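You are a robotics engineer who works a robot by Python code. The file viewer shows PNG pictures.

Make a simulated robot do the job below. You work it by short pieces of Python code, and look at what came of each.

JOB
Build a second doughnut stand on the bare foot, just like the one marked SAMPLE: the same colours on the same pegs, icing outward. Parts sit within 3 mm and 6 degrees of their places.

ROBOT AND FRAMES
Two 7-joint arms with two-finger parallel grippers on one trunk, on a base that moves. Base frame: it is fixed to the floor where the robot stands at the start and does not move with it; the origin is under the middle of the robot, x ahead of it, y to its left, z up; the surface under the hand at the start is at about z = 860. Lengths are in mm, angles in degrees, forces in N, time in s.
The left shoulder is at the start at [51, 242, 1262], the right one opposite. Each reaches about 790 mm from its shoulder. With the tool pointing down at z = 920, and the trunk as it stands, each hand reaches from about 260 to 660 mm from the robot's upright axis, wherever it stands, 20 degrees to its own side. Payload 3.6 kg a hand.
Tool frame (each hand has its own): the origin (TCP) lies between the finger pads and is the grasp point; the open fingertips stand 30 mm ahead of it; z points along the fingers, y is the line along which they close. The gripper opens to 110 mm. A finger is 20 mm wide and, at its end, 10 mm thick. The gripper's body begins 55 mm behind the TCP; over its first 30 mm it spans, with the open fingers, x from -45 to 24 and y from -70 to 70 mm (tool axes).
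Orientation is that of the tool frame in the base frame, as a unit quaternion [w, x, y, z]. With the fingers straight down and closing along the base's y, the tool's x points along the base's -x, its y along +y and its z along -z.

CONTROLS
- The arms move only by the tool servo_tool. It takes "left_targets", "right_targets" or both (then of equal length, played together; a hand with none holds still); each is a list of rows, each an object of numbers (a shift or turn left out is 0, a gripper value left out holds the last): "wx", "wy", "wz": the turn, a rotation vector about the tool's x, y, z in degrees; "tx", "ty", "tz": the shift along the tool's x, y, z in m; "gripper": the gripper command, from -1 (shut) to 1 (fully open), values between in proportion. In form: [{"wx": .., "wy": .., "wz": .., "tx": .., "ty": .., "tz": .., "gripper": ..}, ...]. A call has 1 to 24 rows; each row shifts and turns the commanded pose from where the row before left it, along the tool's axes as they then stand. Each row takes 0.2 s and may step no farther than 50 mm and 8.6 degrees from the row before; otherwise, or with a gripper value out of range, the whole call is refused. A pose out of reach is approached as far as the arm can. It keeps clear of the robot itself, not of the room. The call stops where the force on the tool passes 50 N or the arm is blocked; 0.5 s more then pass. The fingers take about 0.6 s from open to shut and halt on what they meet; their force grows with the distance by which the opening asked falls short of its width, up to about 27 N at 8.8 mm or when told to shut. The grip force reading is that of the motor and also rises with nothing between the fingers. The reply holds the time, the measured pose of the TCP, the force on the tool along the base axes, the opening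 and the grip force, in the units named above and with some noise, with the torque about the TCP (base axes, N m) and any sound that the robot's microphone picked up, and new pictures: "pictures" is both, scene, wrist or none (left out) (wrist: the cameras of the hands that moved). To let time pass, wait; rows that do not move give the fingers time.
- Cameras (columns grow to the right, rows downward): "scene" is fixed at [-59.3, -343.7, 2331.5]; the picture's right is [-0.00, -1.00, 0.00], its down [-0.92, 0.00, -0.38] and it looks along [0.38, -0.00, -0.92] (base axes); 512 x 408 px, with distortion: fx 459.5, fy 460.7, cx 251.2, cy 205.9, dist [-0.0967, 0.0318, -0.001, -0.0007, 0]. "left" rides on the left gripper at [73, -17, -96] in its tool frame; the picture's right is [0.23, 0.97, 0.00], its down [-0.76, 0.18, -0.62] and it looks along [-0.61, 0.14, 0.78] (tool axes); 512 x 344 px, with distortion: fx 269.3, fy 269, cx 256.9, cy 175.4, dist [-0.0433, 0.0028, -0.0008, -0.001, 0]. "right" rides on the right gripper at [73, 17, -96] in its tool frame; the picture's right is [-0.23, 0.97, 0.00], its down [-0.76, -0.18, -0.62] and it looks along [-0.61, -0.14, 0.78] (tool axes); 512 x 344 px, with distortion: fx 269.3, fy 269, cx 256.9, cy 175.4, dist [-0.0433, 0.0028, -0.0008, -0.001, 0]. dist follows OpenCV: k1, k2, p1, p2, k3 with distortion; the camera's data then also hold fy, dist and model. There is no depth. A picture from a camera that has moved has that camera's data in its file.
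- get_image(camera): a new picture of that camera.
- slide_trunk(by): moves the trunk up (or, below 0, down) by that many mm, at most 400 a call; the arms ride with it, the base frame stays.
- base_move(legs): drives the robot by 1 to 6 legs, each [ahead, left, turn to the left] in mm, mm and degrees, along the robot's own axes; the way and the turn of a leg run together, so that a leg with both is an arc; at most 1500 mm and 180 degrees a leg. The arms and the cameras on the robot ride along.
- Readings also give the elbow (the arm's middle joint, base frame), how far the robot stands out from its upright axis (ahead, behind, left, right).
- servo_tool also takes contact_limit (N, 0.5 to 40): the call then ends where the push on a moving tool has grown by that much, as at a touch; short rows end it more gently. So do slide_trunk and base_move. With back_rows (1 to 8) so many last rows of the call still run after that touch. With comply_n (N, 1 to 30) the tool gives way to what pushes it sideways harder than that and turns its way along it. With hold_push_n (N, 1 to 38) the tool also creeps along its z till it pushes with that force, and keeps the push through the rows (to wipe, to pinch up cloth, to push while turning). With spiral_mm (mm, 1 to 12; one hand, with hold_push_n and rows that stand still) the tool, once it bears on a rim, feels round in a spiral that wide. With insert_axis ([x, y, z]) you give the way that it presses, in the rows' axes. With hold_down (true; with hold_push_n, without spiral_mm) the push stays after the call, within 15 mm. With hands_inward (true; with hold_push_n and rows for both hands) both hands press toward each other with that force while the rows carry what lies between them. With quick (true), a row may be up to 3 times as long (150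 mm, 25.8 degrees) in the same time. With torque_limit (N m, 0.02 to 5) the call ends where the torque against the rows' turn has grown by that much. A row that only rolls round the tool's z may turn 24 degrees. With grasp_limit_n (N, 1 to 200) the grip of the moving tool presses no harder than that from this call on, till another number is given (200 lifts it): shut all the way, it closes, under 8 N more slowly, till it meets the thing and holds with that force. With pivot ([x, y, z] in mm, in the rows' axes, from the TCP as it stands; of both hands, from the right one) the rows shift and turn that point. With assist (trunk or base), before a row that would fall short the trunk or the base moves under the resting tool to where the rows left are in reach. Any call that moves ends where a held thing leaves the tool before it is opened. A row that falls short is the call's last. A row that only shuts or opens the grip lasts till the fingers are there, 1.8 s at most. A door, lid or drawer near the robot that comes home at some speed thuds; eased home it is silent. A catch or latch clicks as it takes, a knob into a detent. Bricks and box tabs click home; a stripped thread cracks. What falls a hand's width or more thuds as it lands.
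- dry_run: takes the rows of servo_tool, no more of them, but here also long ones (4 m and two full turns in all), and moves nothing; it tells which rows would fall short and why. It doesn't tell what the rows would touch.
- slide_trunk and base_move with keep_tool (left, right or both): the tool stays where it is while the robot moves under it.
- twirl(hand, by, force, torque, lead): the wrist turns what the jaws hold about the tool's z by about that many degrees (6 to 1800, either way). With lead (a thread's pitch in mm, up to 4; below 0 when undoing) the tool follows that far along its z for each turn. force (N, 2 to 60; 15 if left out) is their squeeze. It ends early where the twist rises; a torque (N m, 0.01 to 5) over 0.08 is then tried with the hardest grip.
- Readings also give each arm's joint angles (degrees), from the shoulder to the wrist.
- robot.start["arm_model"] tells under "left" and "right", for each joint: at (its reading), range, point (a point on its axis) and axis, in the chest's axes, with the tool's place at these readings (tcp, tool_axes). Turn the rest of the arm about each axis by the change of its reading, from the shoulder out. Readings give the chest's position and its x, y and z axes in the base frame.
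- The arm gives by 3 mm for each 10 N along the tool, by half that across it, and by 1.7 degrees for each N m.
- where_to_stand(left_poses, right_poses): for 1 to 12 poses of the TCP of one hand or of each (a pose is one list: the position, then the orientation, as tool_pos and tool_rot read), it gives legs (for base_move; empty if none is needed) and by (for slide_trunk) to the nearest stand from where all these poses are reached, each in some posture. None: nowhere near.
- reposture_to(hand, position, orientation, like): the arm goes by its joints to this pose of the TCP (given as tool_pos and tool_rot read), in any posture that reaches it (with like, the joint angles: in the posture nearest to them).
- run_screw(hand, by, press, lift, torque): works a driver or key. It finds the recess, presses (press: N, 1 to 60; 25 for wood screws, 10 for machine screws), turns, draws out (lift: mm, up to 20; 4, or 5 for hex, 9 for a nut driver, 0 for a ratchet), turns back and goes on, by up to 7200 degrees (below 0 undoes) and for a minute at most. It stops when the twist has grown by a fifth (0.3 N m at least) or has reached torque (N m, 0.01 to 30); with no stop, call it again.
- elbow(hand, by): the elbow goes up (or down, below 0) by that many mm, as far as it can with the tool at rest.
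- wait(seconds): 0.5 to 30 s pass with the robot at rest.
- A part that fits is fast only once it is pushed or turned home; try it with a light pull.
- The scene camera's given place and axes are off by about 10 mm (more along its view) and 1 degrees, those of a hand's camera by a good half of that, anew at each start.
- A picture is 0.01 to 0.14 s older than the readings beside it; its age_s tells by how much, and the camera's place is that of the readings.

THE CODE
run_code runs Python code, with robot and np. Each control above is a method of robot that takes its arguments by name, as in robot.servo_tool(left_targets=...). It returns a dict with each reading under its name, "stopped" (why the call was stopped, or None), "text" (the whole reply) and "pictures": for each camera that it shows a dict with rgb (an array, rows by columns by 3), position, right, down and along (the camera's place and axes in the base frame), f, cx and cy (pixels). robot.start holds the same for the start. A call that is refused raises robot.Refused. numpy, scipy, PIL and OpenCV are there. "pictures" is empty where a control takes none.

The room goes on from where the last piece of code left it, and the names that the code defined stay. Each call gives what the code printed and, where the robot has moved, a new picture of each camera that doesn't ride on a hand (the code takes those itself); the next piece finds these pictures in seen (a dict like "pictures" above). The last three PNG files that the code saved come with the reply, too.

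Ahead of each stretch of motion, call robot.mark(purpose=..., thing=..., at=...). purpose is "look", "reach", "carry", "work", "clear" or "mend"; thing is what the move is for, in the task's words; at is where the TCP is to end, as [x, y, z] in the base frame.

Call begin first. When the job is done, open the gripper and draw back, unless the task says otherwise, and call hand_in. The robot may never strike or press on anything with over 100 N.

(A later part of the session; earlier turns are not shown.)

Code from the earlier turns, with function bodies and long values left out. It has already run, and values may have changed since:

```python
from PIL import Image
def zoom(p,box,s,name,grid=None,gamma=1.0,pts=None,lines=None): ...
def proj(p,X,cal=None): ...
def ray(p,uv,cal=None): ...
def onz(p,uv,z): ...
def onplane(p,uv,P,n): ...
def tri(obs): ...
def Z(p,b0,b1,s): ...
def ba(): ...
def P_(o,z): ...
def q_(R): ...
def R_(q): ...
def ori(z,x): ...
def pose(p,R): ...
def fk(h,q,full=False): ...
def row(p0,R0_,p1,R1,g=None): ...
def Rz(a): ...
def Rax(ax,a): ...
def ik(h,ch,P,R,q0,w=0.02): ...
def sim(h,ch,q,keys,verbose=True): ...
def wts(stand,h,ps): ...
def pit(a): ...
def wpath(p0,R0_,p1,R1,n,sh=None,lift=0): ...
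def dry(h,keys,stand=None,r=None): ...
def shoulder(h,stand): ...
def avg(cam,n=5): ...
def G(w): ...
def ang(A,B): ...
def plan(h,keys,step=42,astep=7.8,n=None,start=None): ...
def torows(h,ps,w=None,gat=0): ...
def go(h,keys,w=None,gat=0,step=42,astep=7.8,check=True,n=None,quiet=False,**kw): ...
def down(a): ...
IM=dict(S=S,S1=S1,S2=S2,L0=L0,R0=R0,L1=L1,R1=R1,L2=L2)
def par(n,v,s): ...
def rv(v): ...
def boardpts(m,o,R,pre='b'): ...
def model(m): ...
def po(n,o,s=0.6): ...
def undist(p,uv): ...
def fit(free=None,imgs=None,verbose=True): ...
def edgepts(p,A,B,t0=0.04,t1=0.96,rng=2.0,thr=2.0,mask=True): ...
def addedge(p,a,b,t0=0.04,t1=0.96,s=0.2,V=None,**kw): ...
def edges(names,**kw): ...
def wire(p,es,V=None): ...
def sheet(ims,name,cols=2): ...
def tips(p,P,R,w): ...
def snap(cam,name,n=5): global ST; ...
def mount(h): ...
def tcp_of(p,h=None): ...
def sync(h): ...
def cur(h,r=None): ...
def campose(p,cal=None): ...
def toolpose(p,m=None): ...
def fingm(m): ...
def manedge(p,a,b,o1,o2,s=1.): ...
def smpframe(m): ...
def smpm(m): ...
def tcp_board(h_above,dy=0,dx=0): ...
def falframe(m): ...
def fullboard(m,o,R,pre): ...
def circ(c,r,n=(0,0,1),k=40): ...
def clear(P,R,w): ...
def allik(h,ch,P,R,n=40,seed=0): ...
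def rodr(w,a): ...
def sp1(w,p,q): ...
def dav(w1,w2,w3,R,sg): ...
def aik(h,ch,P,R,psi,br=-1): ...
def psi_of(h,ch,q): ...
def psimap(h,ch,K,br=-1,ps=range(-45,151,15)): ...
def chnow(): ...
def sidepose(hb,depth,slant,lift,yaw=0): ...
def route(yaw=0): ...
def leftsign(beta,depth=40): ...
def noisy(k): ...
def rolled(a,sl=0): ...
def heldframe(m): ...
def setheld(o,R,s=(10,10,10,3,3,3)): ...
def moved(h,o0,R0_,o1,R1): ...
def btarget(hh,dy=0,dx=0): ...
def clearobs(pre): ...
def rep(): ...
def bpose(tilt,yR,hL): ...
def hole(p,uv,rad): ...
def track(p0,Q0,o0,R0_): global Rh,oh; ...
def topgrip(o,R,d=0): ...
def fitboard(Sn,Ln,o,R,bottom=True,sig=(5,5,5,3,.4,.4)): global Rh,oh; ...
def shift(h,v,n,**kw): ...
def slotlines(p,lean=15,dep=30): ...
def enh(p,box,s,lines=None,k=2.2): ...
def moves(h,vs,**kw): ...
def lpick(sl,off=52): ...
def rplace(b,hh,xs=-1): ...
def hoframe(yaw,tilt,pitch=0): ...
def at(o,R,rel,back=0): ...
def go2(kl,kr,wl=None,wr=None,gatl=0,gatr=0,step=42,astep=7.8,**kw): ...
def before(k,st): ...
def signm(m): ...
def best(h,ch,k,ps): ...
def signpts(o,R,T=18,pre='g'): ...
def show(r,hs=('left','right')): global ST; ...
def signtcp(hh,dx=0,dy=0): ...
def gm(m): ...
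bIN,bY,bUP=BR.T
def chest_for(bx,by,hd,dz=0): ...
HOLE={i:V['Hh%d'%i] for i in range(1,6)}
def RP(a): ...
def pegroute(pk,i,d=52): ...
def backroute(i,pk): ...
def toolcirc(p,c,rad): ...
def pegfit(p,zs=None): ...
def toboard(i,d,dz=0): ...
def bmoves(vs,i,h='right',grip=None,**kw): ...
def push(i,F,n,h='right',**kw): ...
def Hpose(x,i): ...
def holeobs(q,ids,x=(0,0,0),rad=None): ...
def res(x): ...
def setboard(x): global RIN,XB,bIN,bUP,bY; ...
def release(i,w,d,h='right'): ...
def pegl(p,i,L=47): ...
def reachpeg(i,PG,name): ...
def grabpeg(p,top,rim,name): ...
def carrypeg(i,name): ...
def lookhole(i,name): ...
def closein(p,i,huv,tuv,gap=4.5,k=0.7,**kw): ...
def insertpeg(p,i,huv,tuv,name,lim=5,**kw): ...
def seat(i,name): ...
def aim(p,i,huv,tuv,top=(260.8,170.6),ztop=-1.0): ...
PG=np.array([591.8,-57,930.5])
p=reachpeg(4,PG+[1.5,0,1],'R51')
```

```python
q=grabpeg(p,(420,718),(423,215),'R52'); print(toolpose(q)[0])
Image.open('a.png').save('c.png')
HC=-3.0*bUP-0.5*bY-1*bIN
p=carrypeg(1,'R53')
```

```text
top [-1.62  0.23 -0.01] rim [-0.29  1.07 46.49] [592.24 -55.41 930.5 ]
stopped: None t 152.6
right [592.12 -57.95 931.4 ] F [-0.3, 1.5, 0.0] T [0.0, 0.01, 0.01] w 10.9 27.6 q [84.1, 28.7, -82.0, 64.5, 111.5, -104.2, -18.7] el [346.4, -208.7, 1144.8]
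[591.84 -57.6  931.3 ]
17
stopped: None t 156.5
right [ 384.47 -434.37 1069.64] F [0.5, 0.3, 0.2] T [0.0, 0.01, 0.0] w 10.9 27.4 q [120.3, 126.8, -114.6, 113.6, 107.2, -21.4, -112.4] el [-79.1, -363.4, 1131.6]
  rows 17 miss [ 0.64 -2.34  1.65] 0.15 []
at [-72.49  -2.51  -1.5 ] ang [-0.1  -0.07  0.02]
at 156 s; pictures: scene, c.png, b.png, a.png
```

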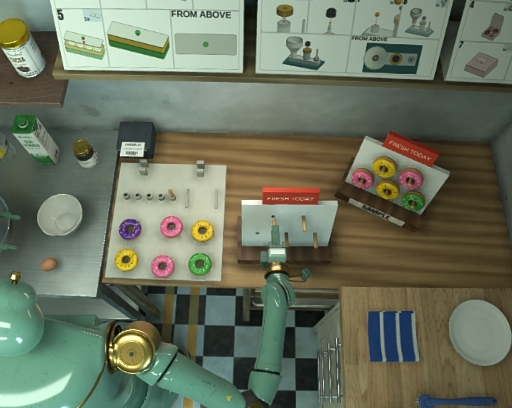

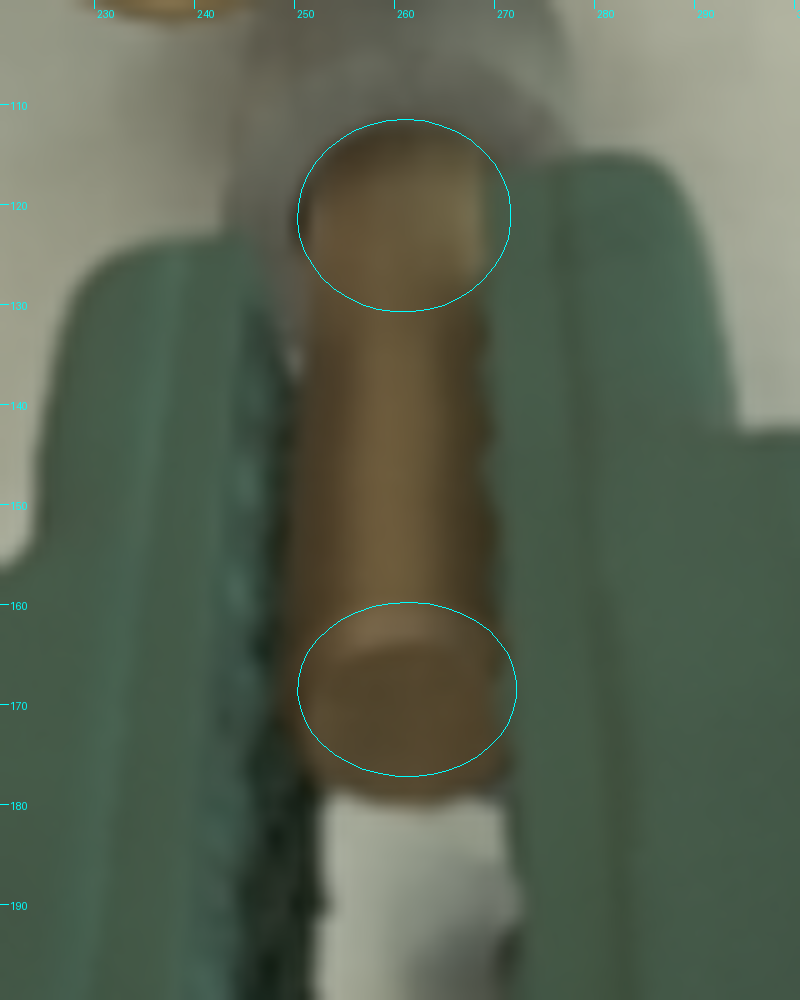

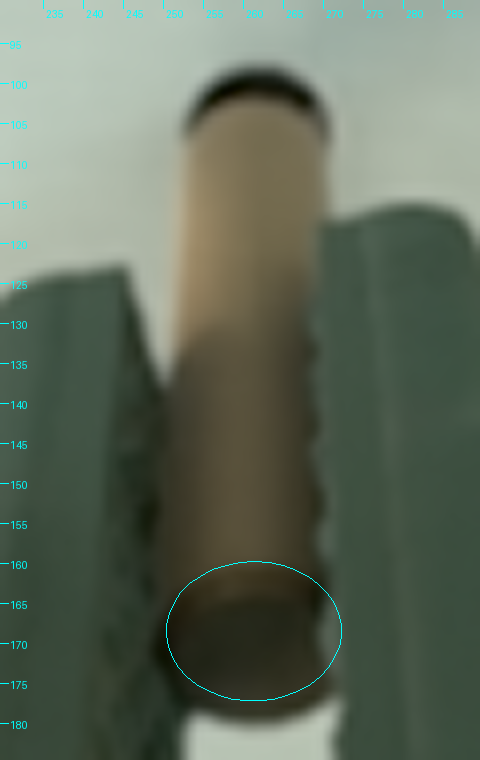

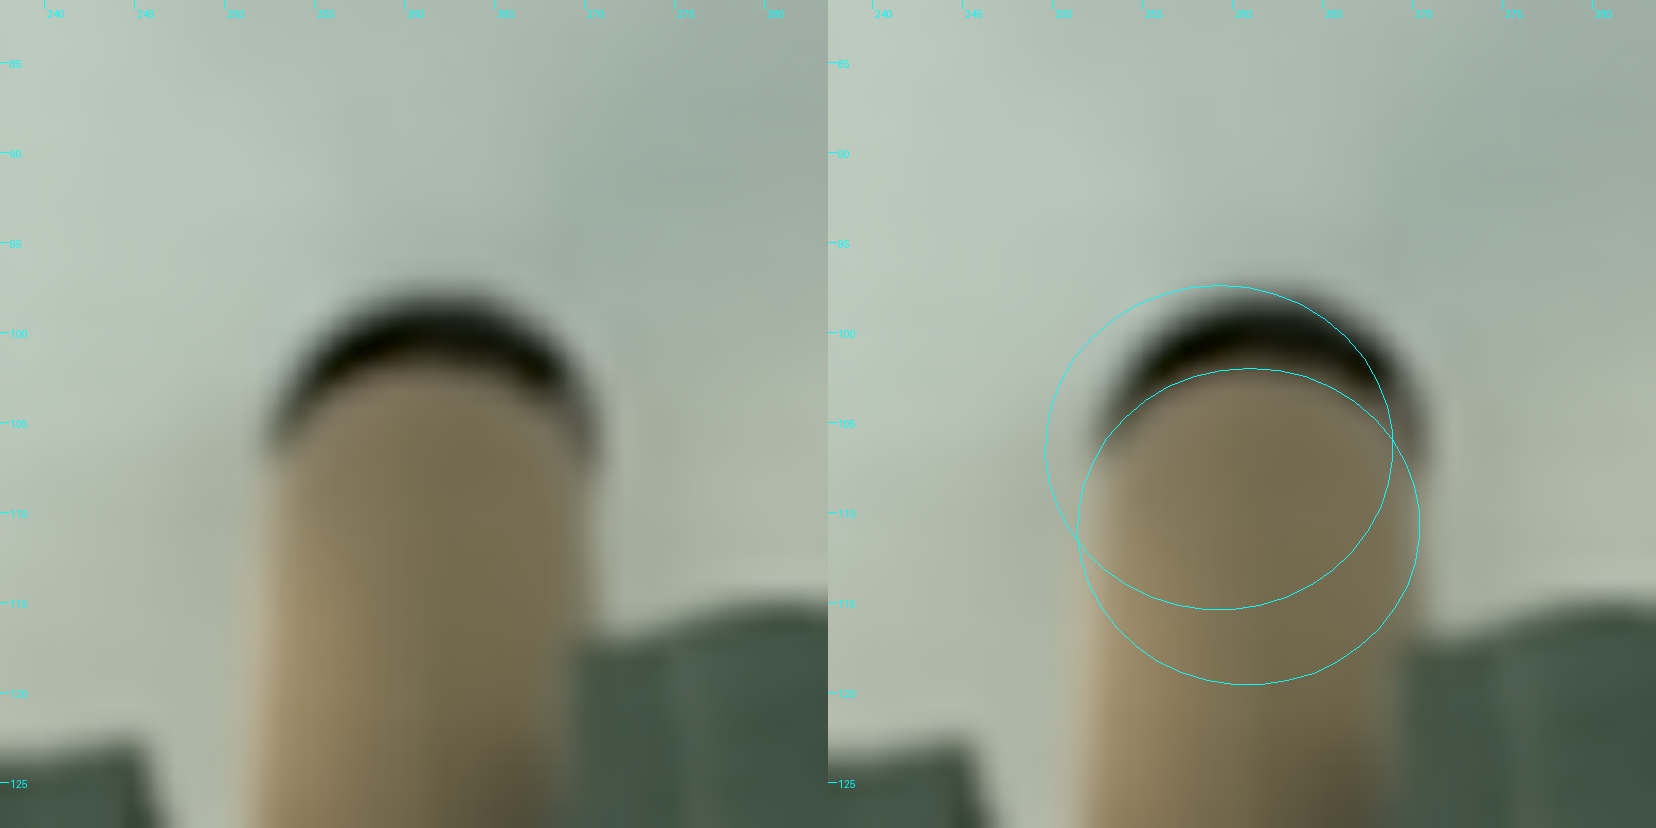

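```python
closein(p,1,(261.7,106.4),(261.5,110.2),top=(261.3,171.6),ztop=0.7)
p=lookhole(1,'R54')
```

```text
tip tool [-0.58  0.26 62.2 ] top tool [-2.17 -0.47  0.7 ] hole-tip [10.29  2.08  0.25] hole-model [ 0.    0.23 -1.63] dir deg [-1.41 -0.79]
{'tx': -0.0010014668620202758, 'ty': 0.00033892093906722696, 'tz': 0.005811848512437165, 'wx': 0.5541326013767817, 'wy': -0.9880527617424132, 'wz': -0.002451123453078778}
stopped: None t 157.1
right [ 389.9  -432.28 1068.16] F [1.1, 0.2, -0.5] T [0.0, -0.03, -0.01] w 10.8 27.0 q [122.7, 126.3, -116.4, 112.5, 109.4, -22.0, -115.3] el [-73.9, -365.6, 1126.5]
at [-66.47  -0.44  -1.91] ang [ 0.38 -0.96 -0.31]
at 157 s; pictures: scene, b.png, a.png
```

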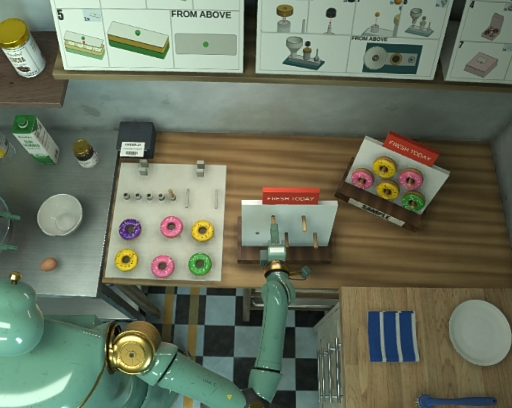

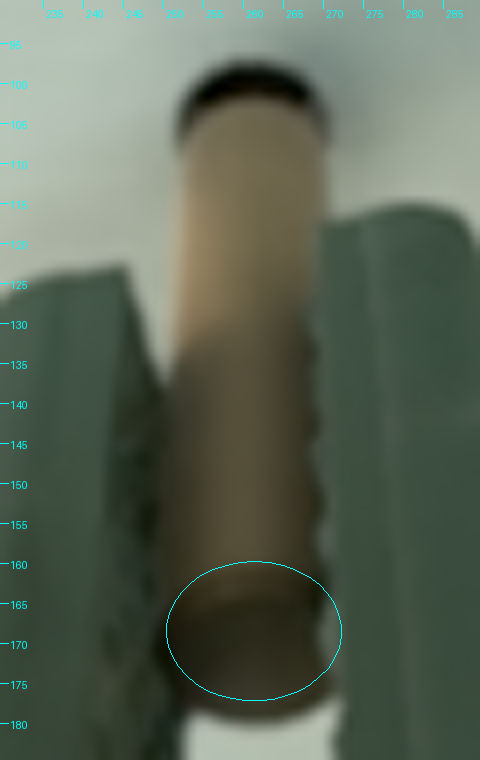

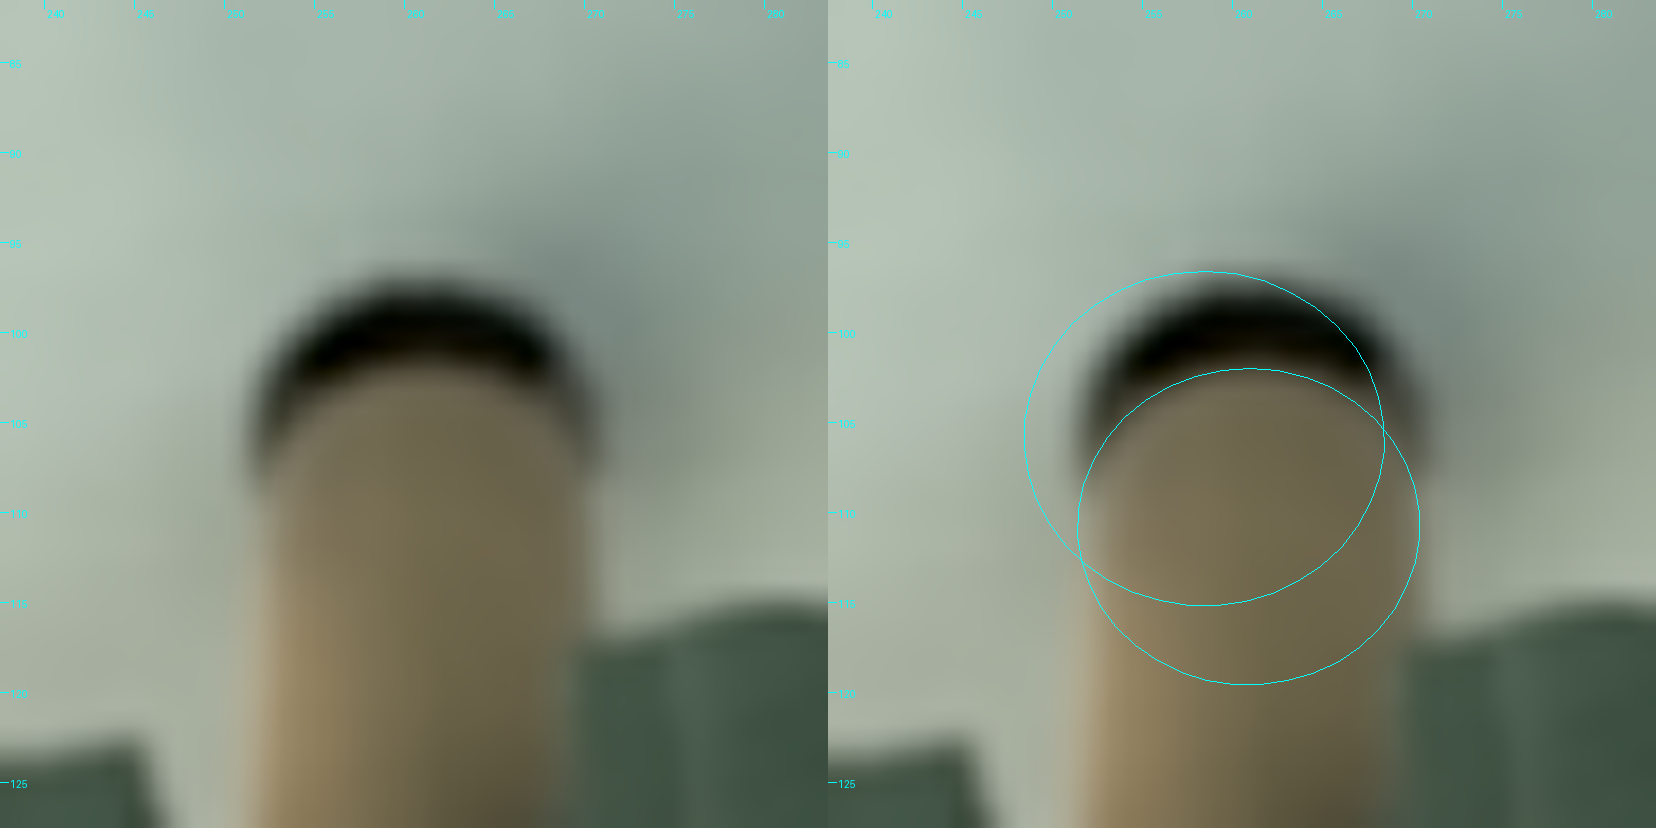

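```python
TX=-0.8
q=insertpeg(p,1,(261.1,106.2),(261.5,110.0),'R55',top=(261.3,171.6),ztop=0.7)
```

```text
tip tool [-0.45  0.29 62.2 ] top tool [-2.17 -0.47  0.7 ] hole-tip [ 4.29 -0.62  0.12] hole-model [-0.    0.43 -1.68] dir deg [-0.65 -0.33]
stopped: stopped in row 9 (right hand): the force on the tool changed by as much as was asked; the commanded pose now lies on the row's line, as far along as the tool got t 159.4
right [ 406.77 -433.65 1063.16] F [-2.3, 0.1, -0.1] T [0.0, -0.04, -0.06] w 10.8 26.7 q [123.2, 122.8, -118.8, 110.3, 107.9, -19.2, -114.7] el [-58.8, -374.2, 1131.3]
  moved [17.59 -1.39 -0.08] F [-2.18  0.1  -0.74] at [-49.63  -2.15  -1.23]
at 159 s; pictures: scene, b.png
```

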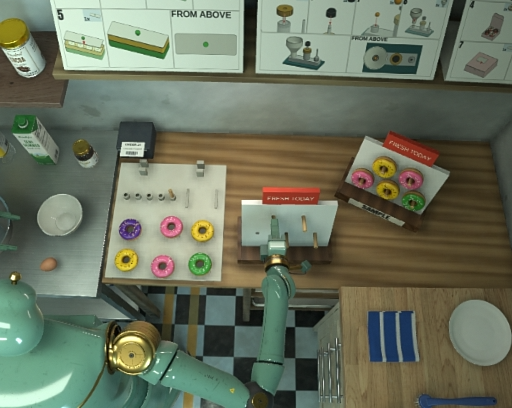

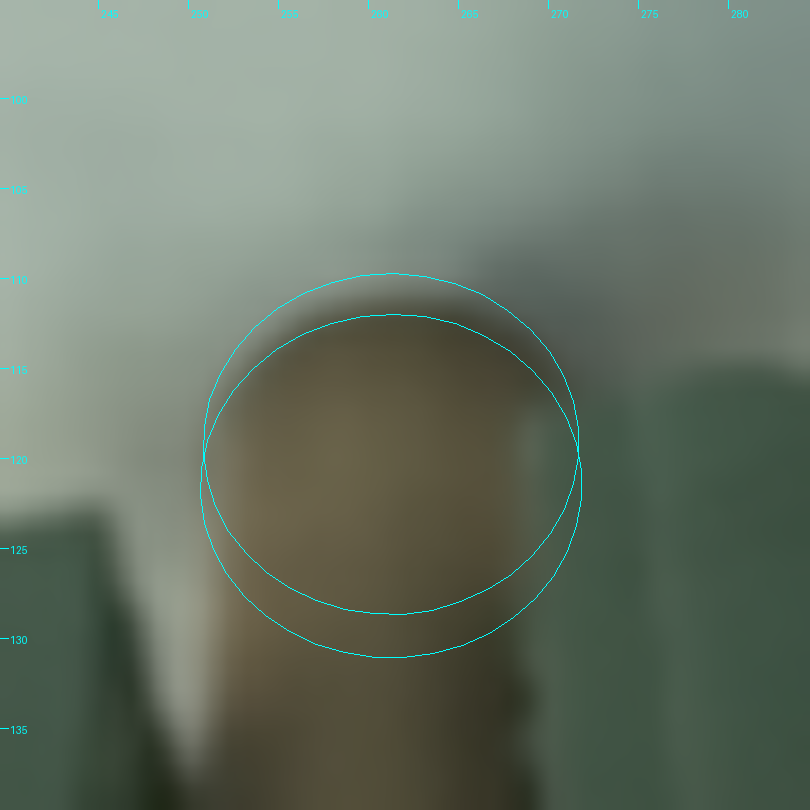

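```python
r=release(1,36,50)
p=snap('right','R56',8)
zoom(p,(200,0,512,240),4,'b.png',20,0.8,lines=pegl(p,1)+pegl(p,4)); holeobs(p,(3,),XB)
PG=np.array([591.6,-96,930.5])
p=reachpeg(1,PG+[1.0,0,1],'R57')
```

```text
stopped: None t 160.7
right [ 361.04 -434.02 1075.21] F [-0.8, -0.5, -0.1] T [0.02, -0.01, 0.0] w 35.9 0.0 q [122.3, 131.8, -112.6, 115.0, 114.1, -27.4, -118.0] el [-99.4, -346.8, 1116.9]
R56 3 [374.4  122.71] 7.2 res [1.7  0.82]
stopped: None t 164.4
right [593.16 -96.14 935.26] F [0.5, 0.0, 0.6] T [-0.01, 0.0, -0.02] w 35.9 0.0 q [81.5, 32.4, -76.1, 64.8, 110.2, -107.8, -21.6] el [335.7, -225.5, 1135.4]
  rows 16 miss [ 0.56 -0.14  3.76] 0.26 []
at 164 s; pictures: scene, b.png, a.png
```

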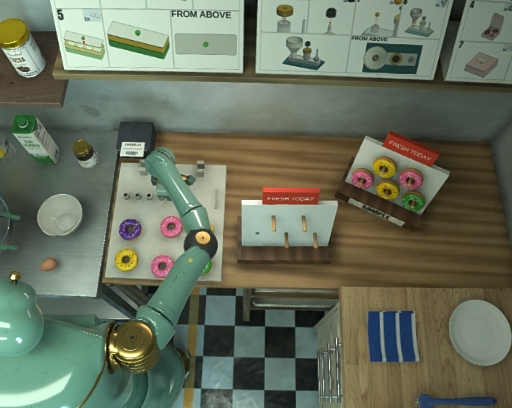

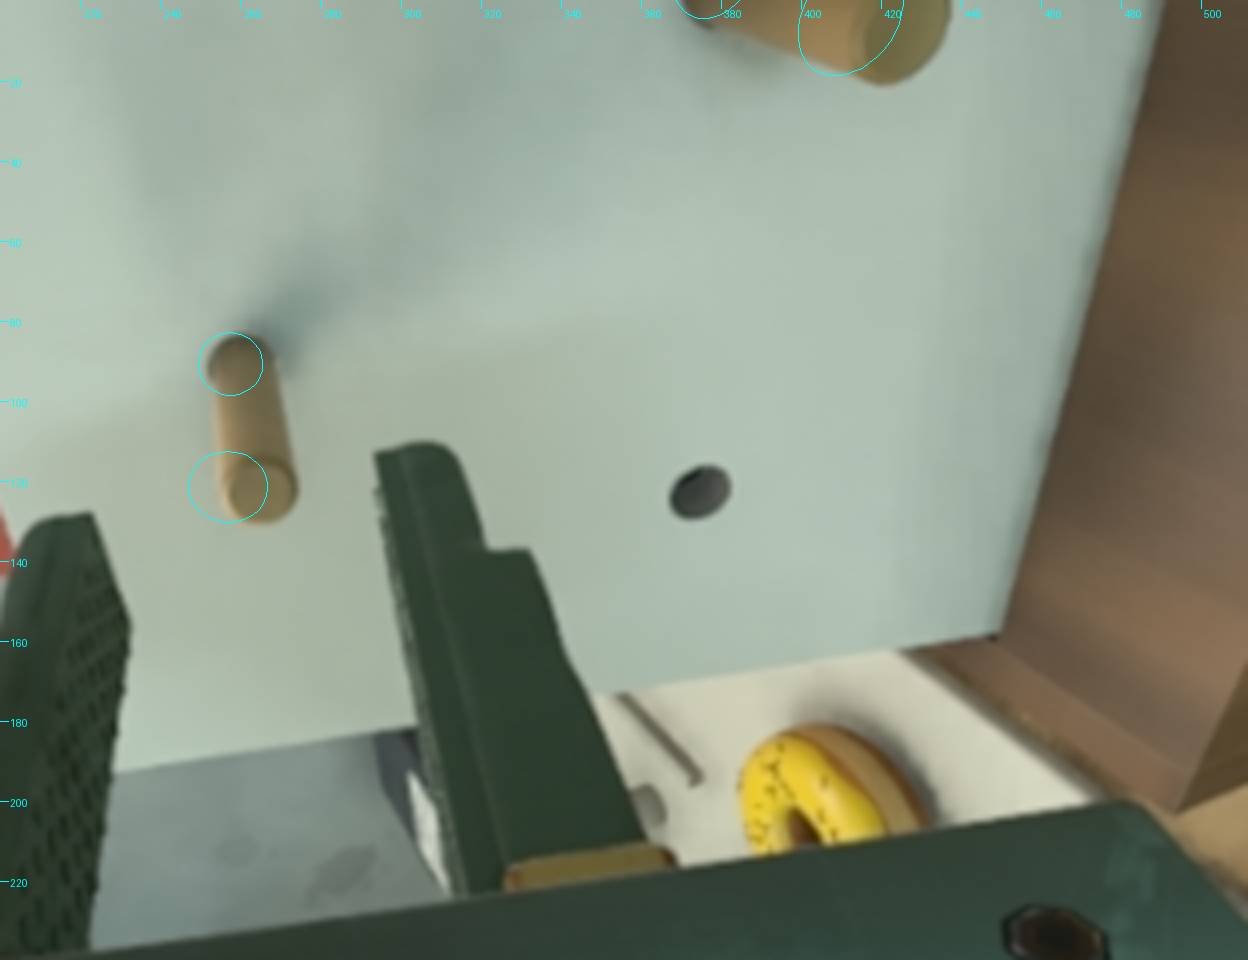

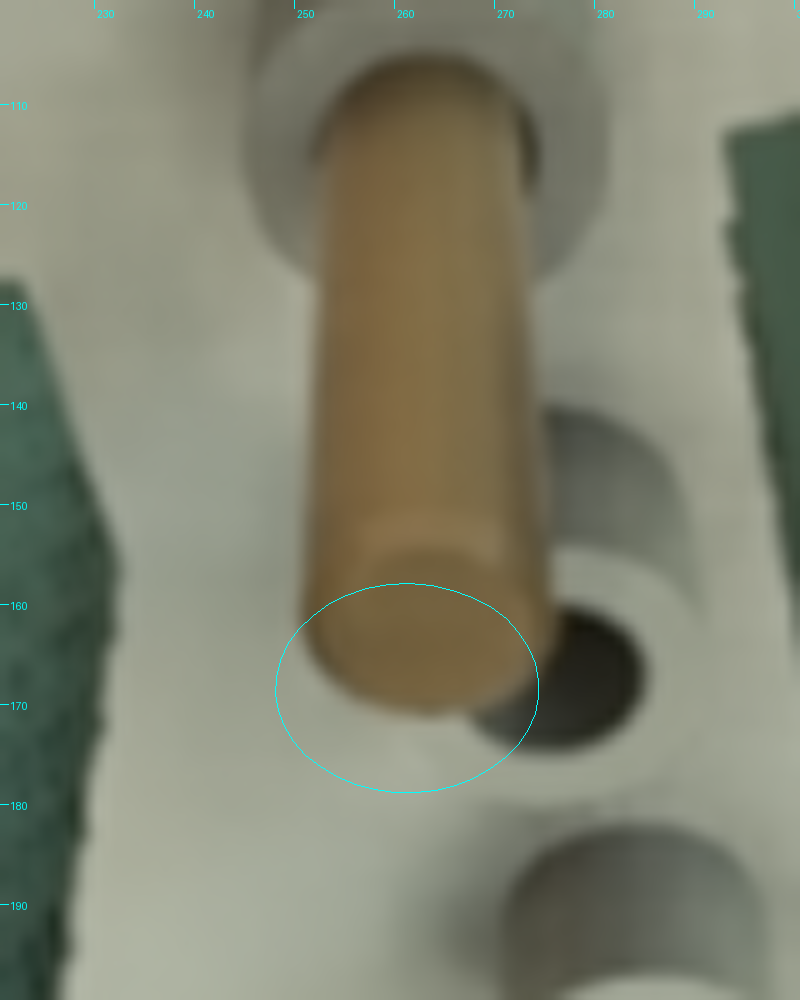

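```python
q=grabpeg(p,(430,630),(426,148),'R58'); print(toolpose(q)[0])
Image.open('a.png').save('c.png')
HC=-3.2*bUP+0.5*bY-0*bIN
p=carrypeg(3,'R59')
```

```text
top [-0.06  1.09  4.52] rim [ 1.72  1.74 51.01] [593.14 -95.88 930.5 ]
stopped: None t 165.5
right [592.06 -96.84 929.6 ] F [-0.4, -0.2, 0.3] T [-0.03, 0.04, 0.03] w 11.4 26.7 q [81.0, 32.5, -76.0, 64.8, 109.7, -107.2, -22.0] el [334.5, -228.4, 1135.4]
[591.21 -96.17 929.19]
17
stopped: None t 169.4
right [ 358.67 -387.78  982.38] F [-1.1, 0.5, -0.2] T [0.01, 0.0, -0.01] w 11.4 26.8 q [115.1, 128.5, -131.0, 118.0, 23.5, 2.3, -48.2] el [-95.1, -359.3, 1136.2]
  rows 17 miss [-2.23 -1.51 -3.46] 0.37 []
at [-72.48  -0.29  -7.17] ang [ 0.17 -0.31  0.13]
at 169 s; pictures: scene, c.png, b.png, a.png
```

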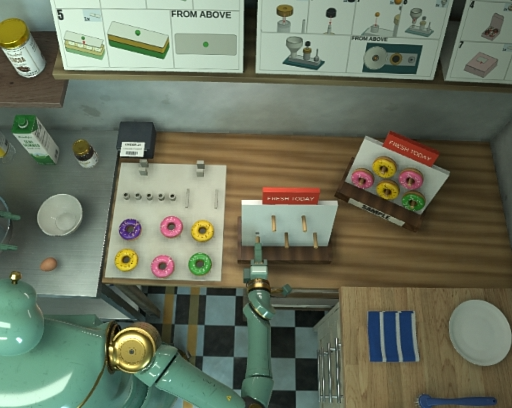

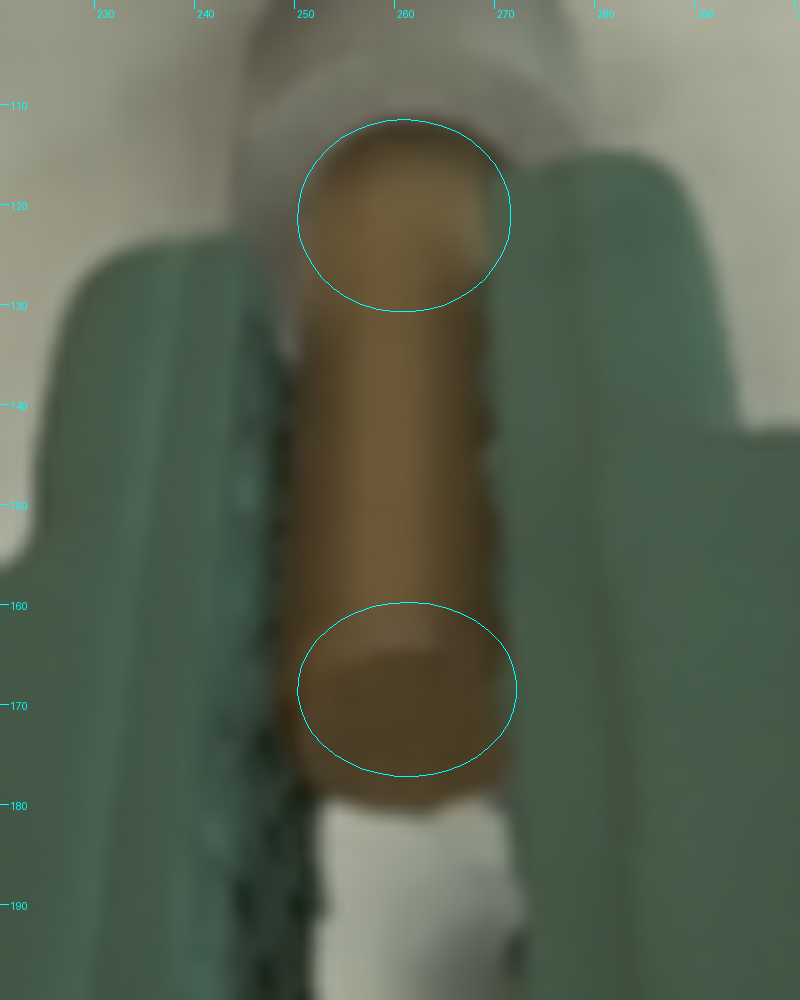

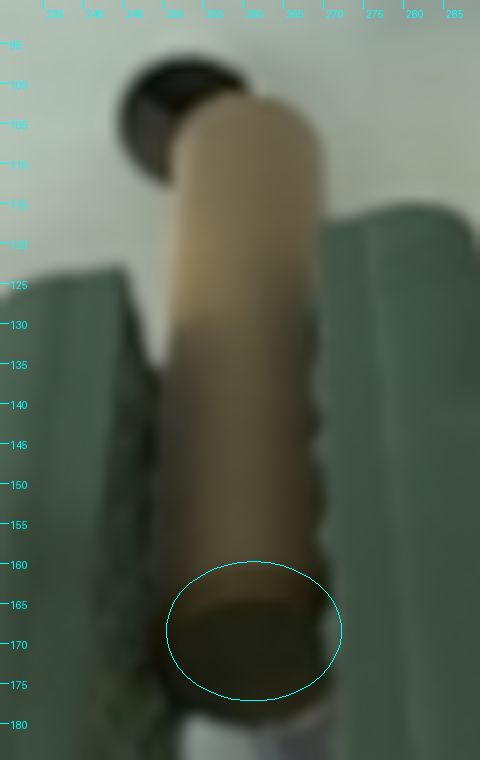

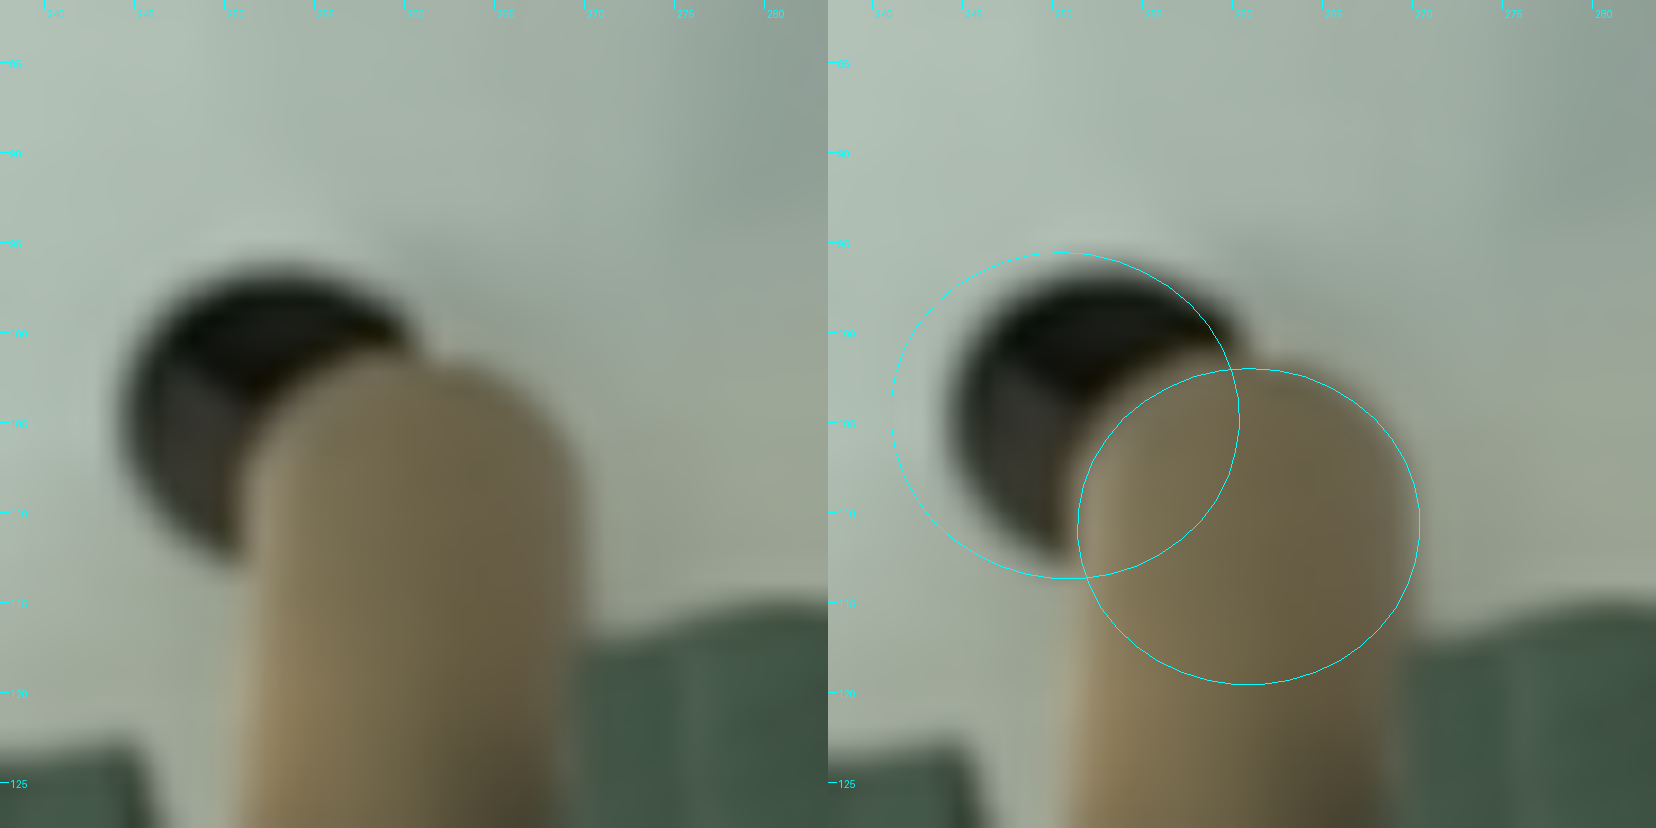

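```python
closein(p,3,(253.2,104.7),(260.4,109.9),top=(260.8,172.2),ztop=-1.3,gap=5)
p=lookhole(3,'R60')
```

```text
tip tool [ 0.69 -0.17 60.2 ] top tool [-0.93 -0.44 -1.3 ] hole-tip [12.27  0.94  5.17] hole-model [ 0.    0.29 -1.66] dir deg [-1.2  -0.08]
{'tx': -2.931931145717353e-05, 'ty': -0.005082366573675506, 'tz': 0.007290774449737121, 'wx': 0.057189494689674804, 'wy': -0.8408109155209462, 'wz': 0.0021559369780055045}
stopped: None t 170.0
right [ 368.52 -386.2   986.12] F [-0.5, 0.7, -0.6] T [0.01, -0.01, 0.0] w 11.4 27.2 q [115.6, 126.7, -130.7, 117.5, 24.1, 1.5, -47.4] el [-88.0, -362.8, 1134.6]
at [-64.89   0.16  -2.07] ang [ 0.02 -0.81  0.01]
at 170 s; pictures: scene, b.png, a.png
```

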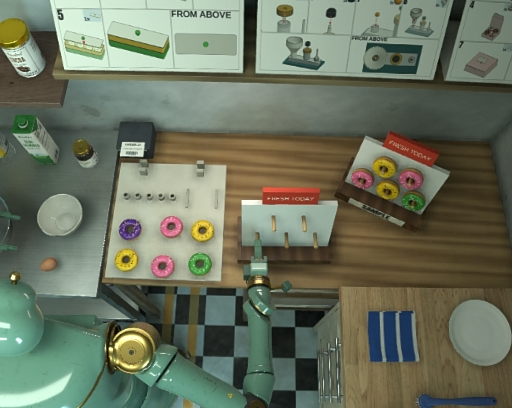

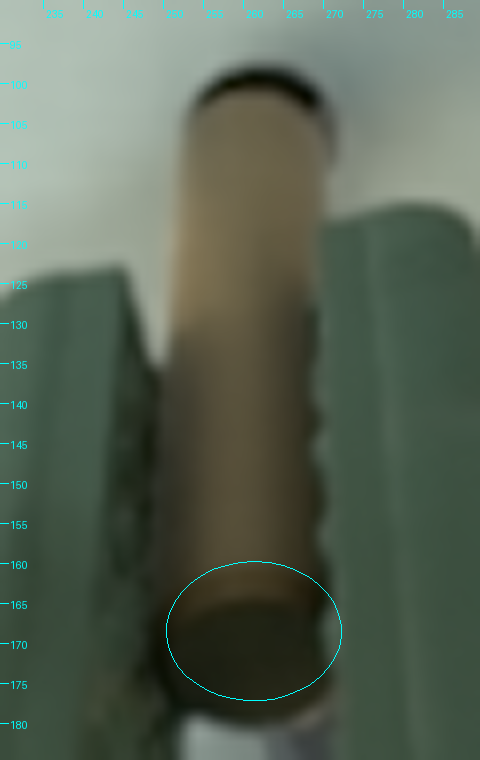

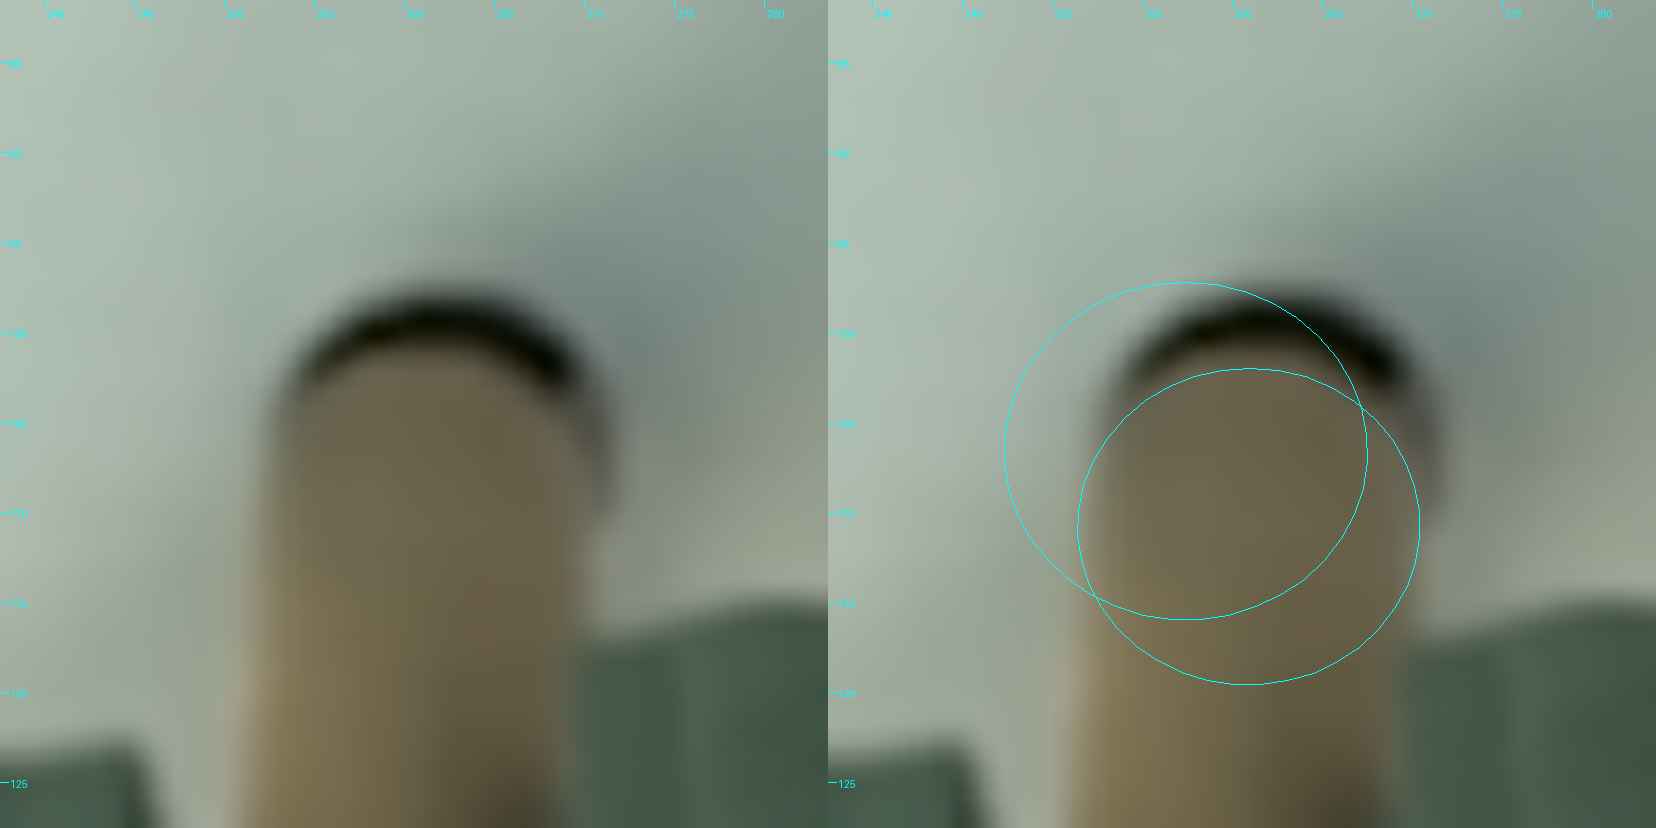

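```python
TX=0.4
q=insertpeg(p,3,(262.1,106.8),(260.8,109.5),'R61',top=(260.8,172.2),ztop=-1.3)
```

```text
tip tool [ 0.9   0.13 60.2 ] top tool [-0.93 -0.44 -1.3 ] hole-tip [ 4.68  0.56 -0.76] hole-model [-0.    0.67 -2.94] dir deg [-0.9  -0.52]
stopped: stopped in row 4 (right hand): the force on the tool changed by as much as was asked; the commanded pose now lies on the row's line, as far along as the tool got t 171.4
right [ 373.83 -386.58  985.49] F [-1.5, 0.3, -2.2] T [0.04, 0.16, -0.01] w 11.4 27.0 q [116.7, 126.0, -131.5, 117.0, 24.2, 0.7, -47.1] el [-84.2, -365.2, 1136.4]
  moved [ 5.27 -0.38  0.87] F [-0.82  0.3  -2.53] at [-59.49   0.18   0.07]
at 171 s; pictures: scene, b.png
```

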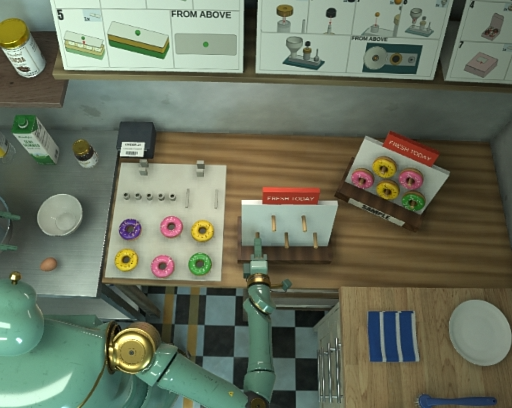

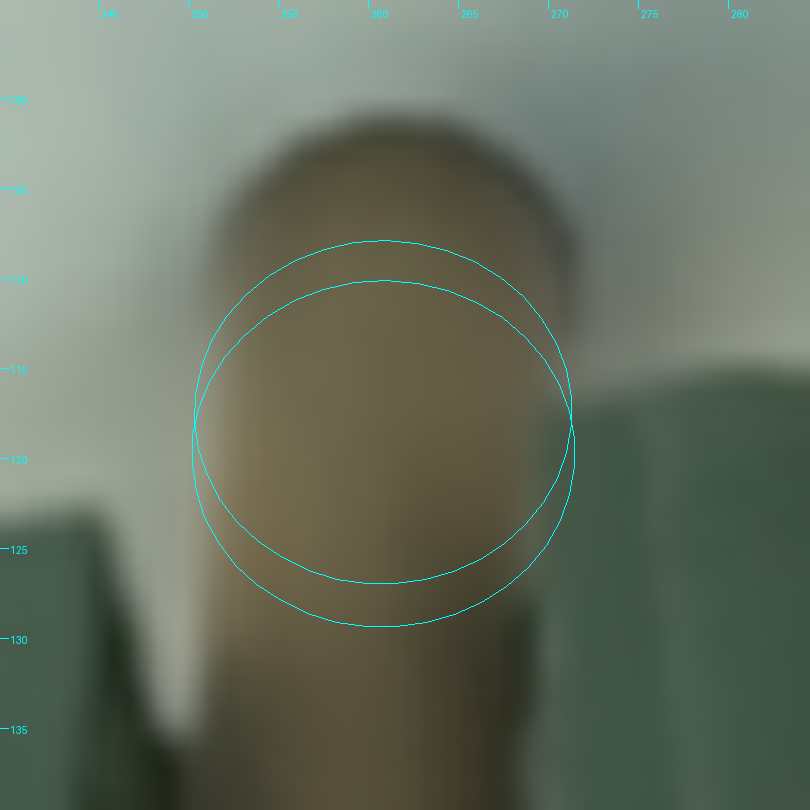

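```python
r=bmoves([(0.5,0,-1.5)]+[(3,0,-0.1)]*4+[(1.2,0,0)]*4,3,contact_limit=5.5)
q=seat(3,'R62')
```

```text
stopped: stopped in row 9 (right hand): the force on the tool changed by as much as was asked; the commanded pose now lies on the row's line, as far along as the tool got t 173.7
right [ 383.83 -386.49  980.42] F [-1.2, 0.1, 1.6] T [0.0, -0.03, -0.09] w 11.4 26.7 q [120.9, 125.2, -134.6, 115.7, 23.9, -0.7, -47.1] el [-73.9, -366.4, 1122.8]
  moved [11.02  0.08 -2.07] F [-1.6  0.1  1.2] at [-48.47   0.26  -2.  ]
at 174 s; pictures: scene, b.png
```

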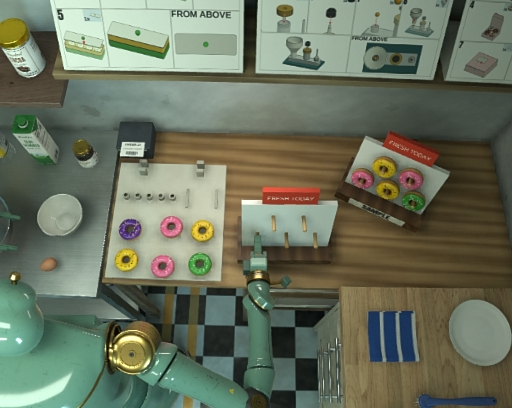

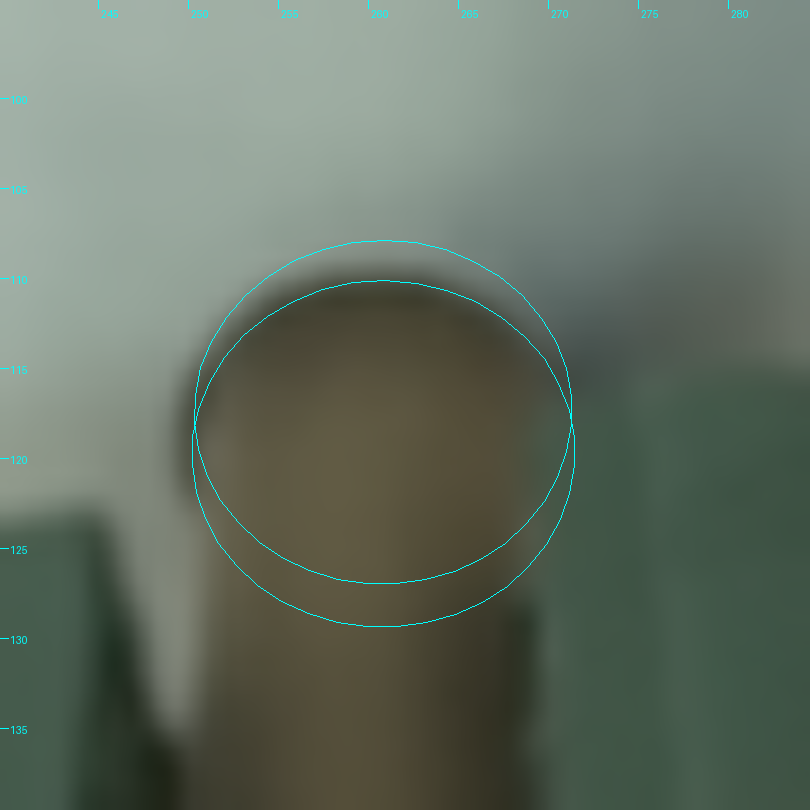

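```python
r=release(3,36,50)
p=snap('right','R63',8); zoom(p,None,3,'a.png',50,0.8,lines=pegl(p,1)+pegl(p,3))
s=snap('scene','S63',16)
DN={'yA':(363,40),'pA':(345,-78),'g':(348,-202),'pB':(478,-98),'yB':(465,-205),'v':(470,35)}
def torus(c,n,Rm=24.8,rt=12.8):
    n=np.array(n,float); return [circ(np.array(c),Rm+rt,n),circ(np.array(c),Rm-rt,n)]
zoom(s,(105,205,225,290),12,'b.png',10,0.8,lines=[proj(s,c) for k,v in DN.items() for c in torus([*v,879],[0,0,1])])
zoom(s,(325,125,460,240),10,'c.png',10,0.8)
```

```text
stopped: None t 175.0
right [ 336.56 -385.91  994.92] F [-0.3, 0.6, -0.3] T [-0.02, -0.03, -0.03] w 36.0 0.0 q [108.1, 131.3, -126.0, 120.7, 22.0, 5.8, -47.4] el [-111.8, -351.2, 1154.8]
at 175 s; pictures: scene, a.png, b.png, c.png
```

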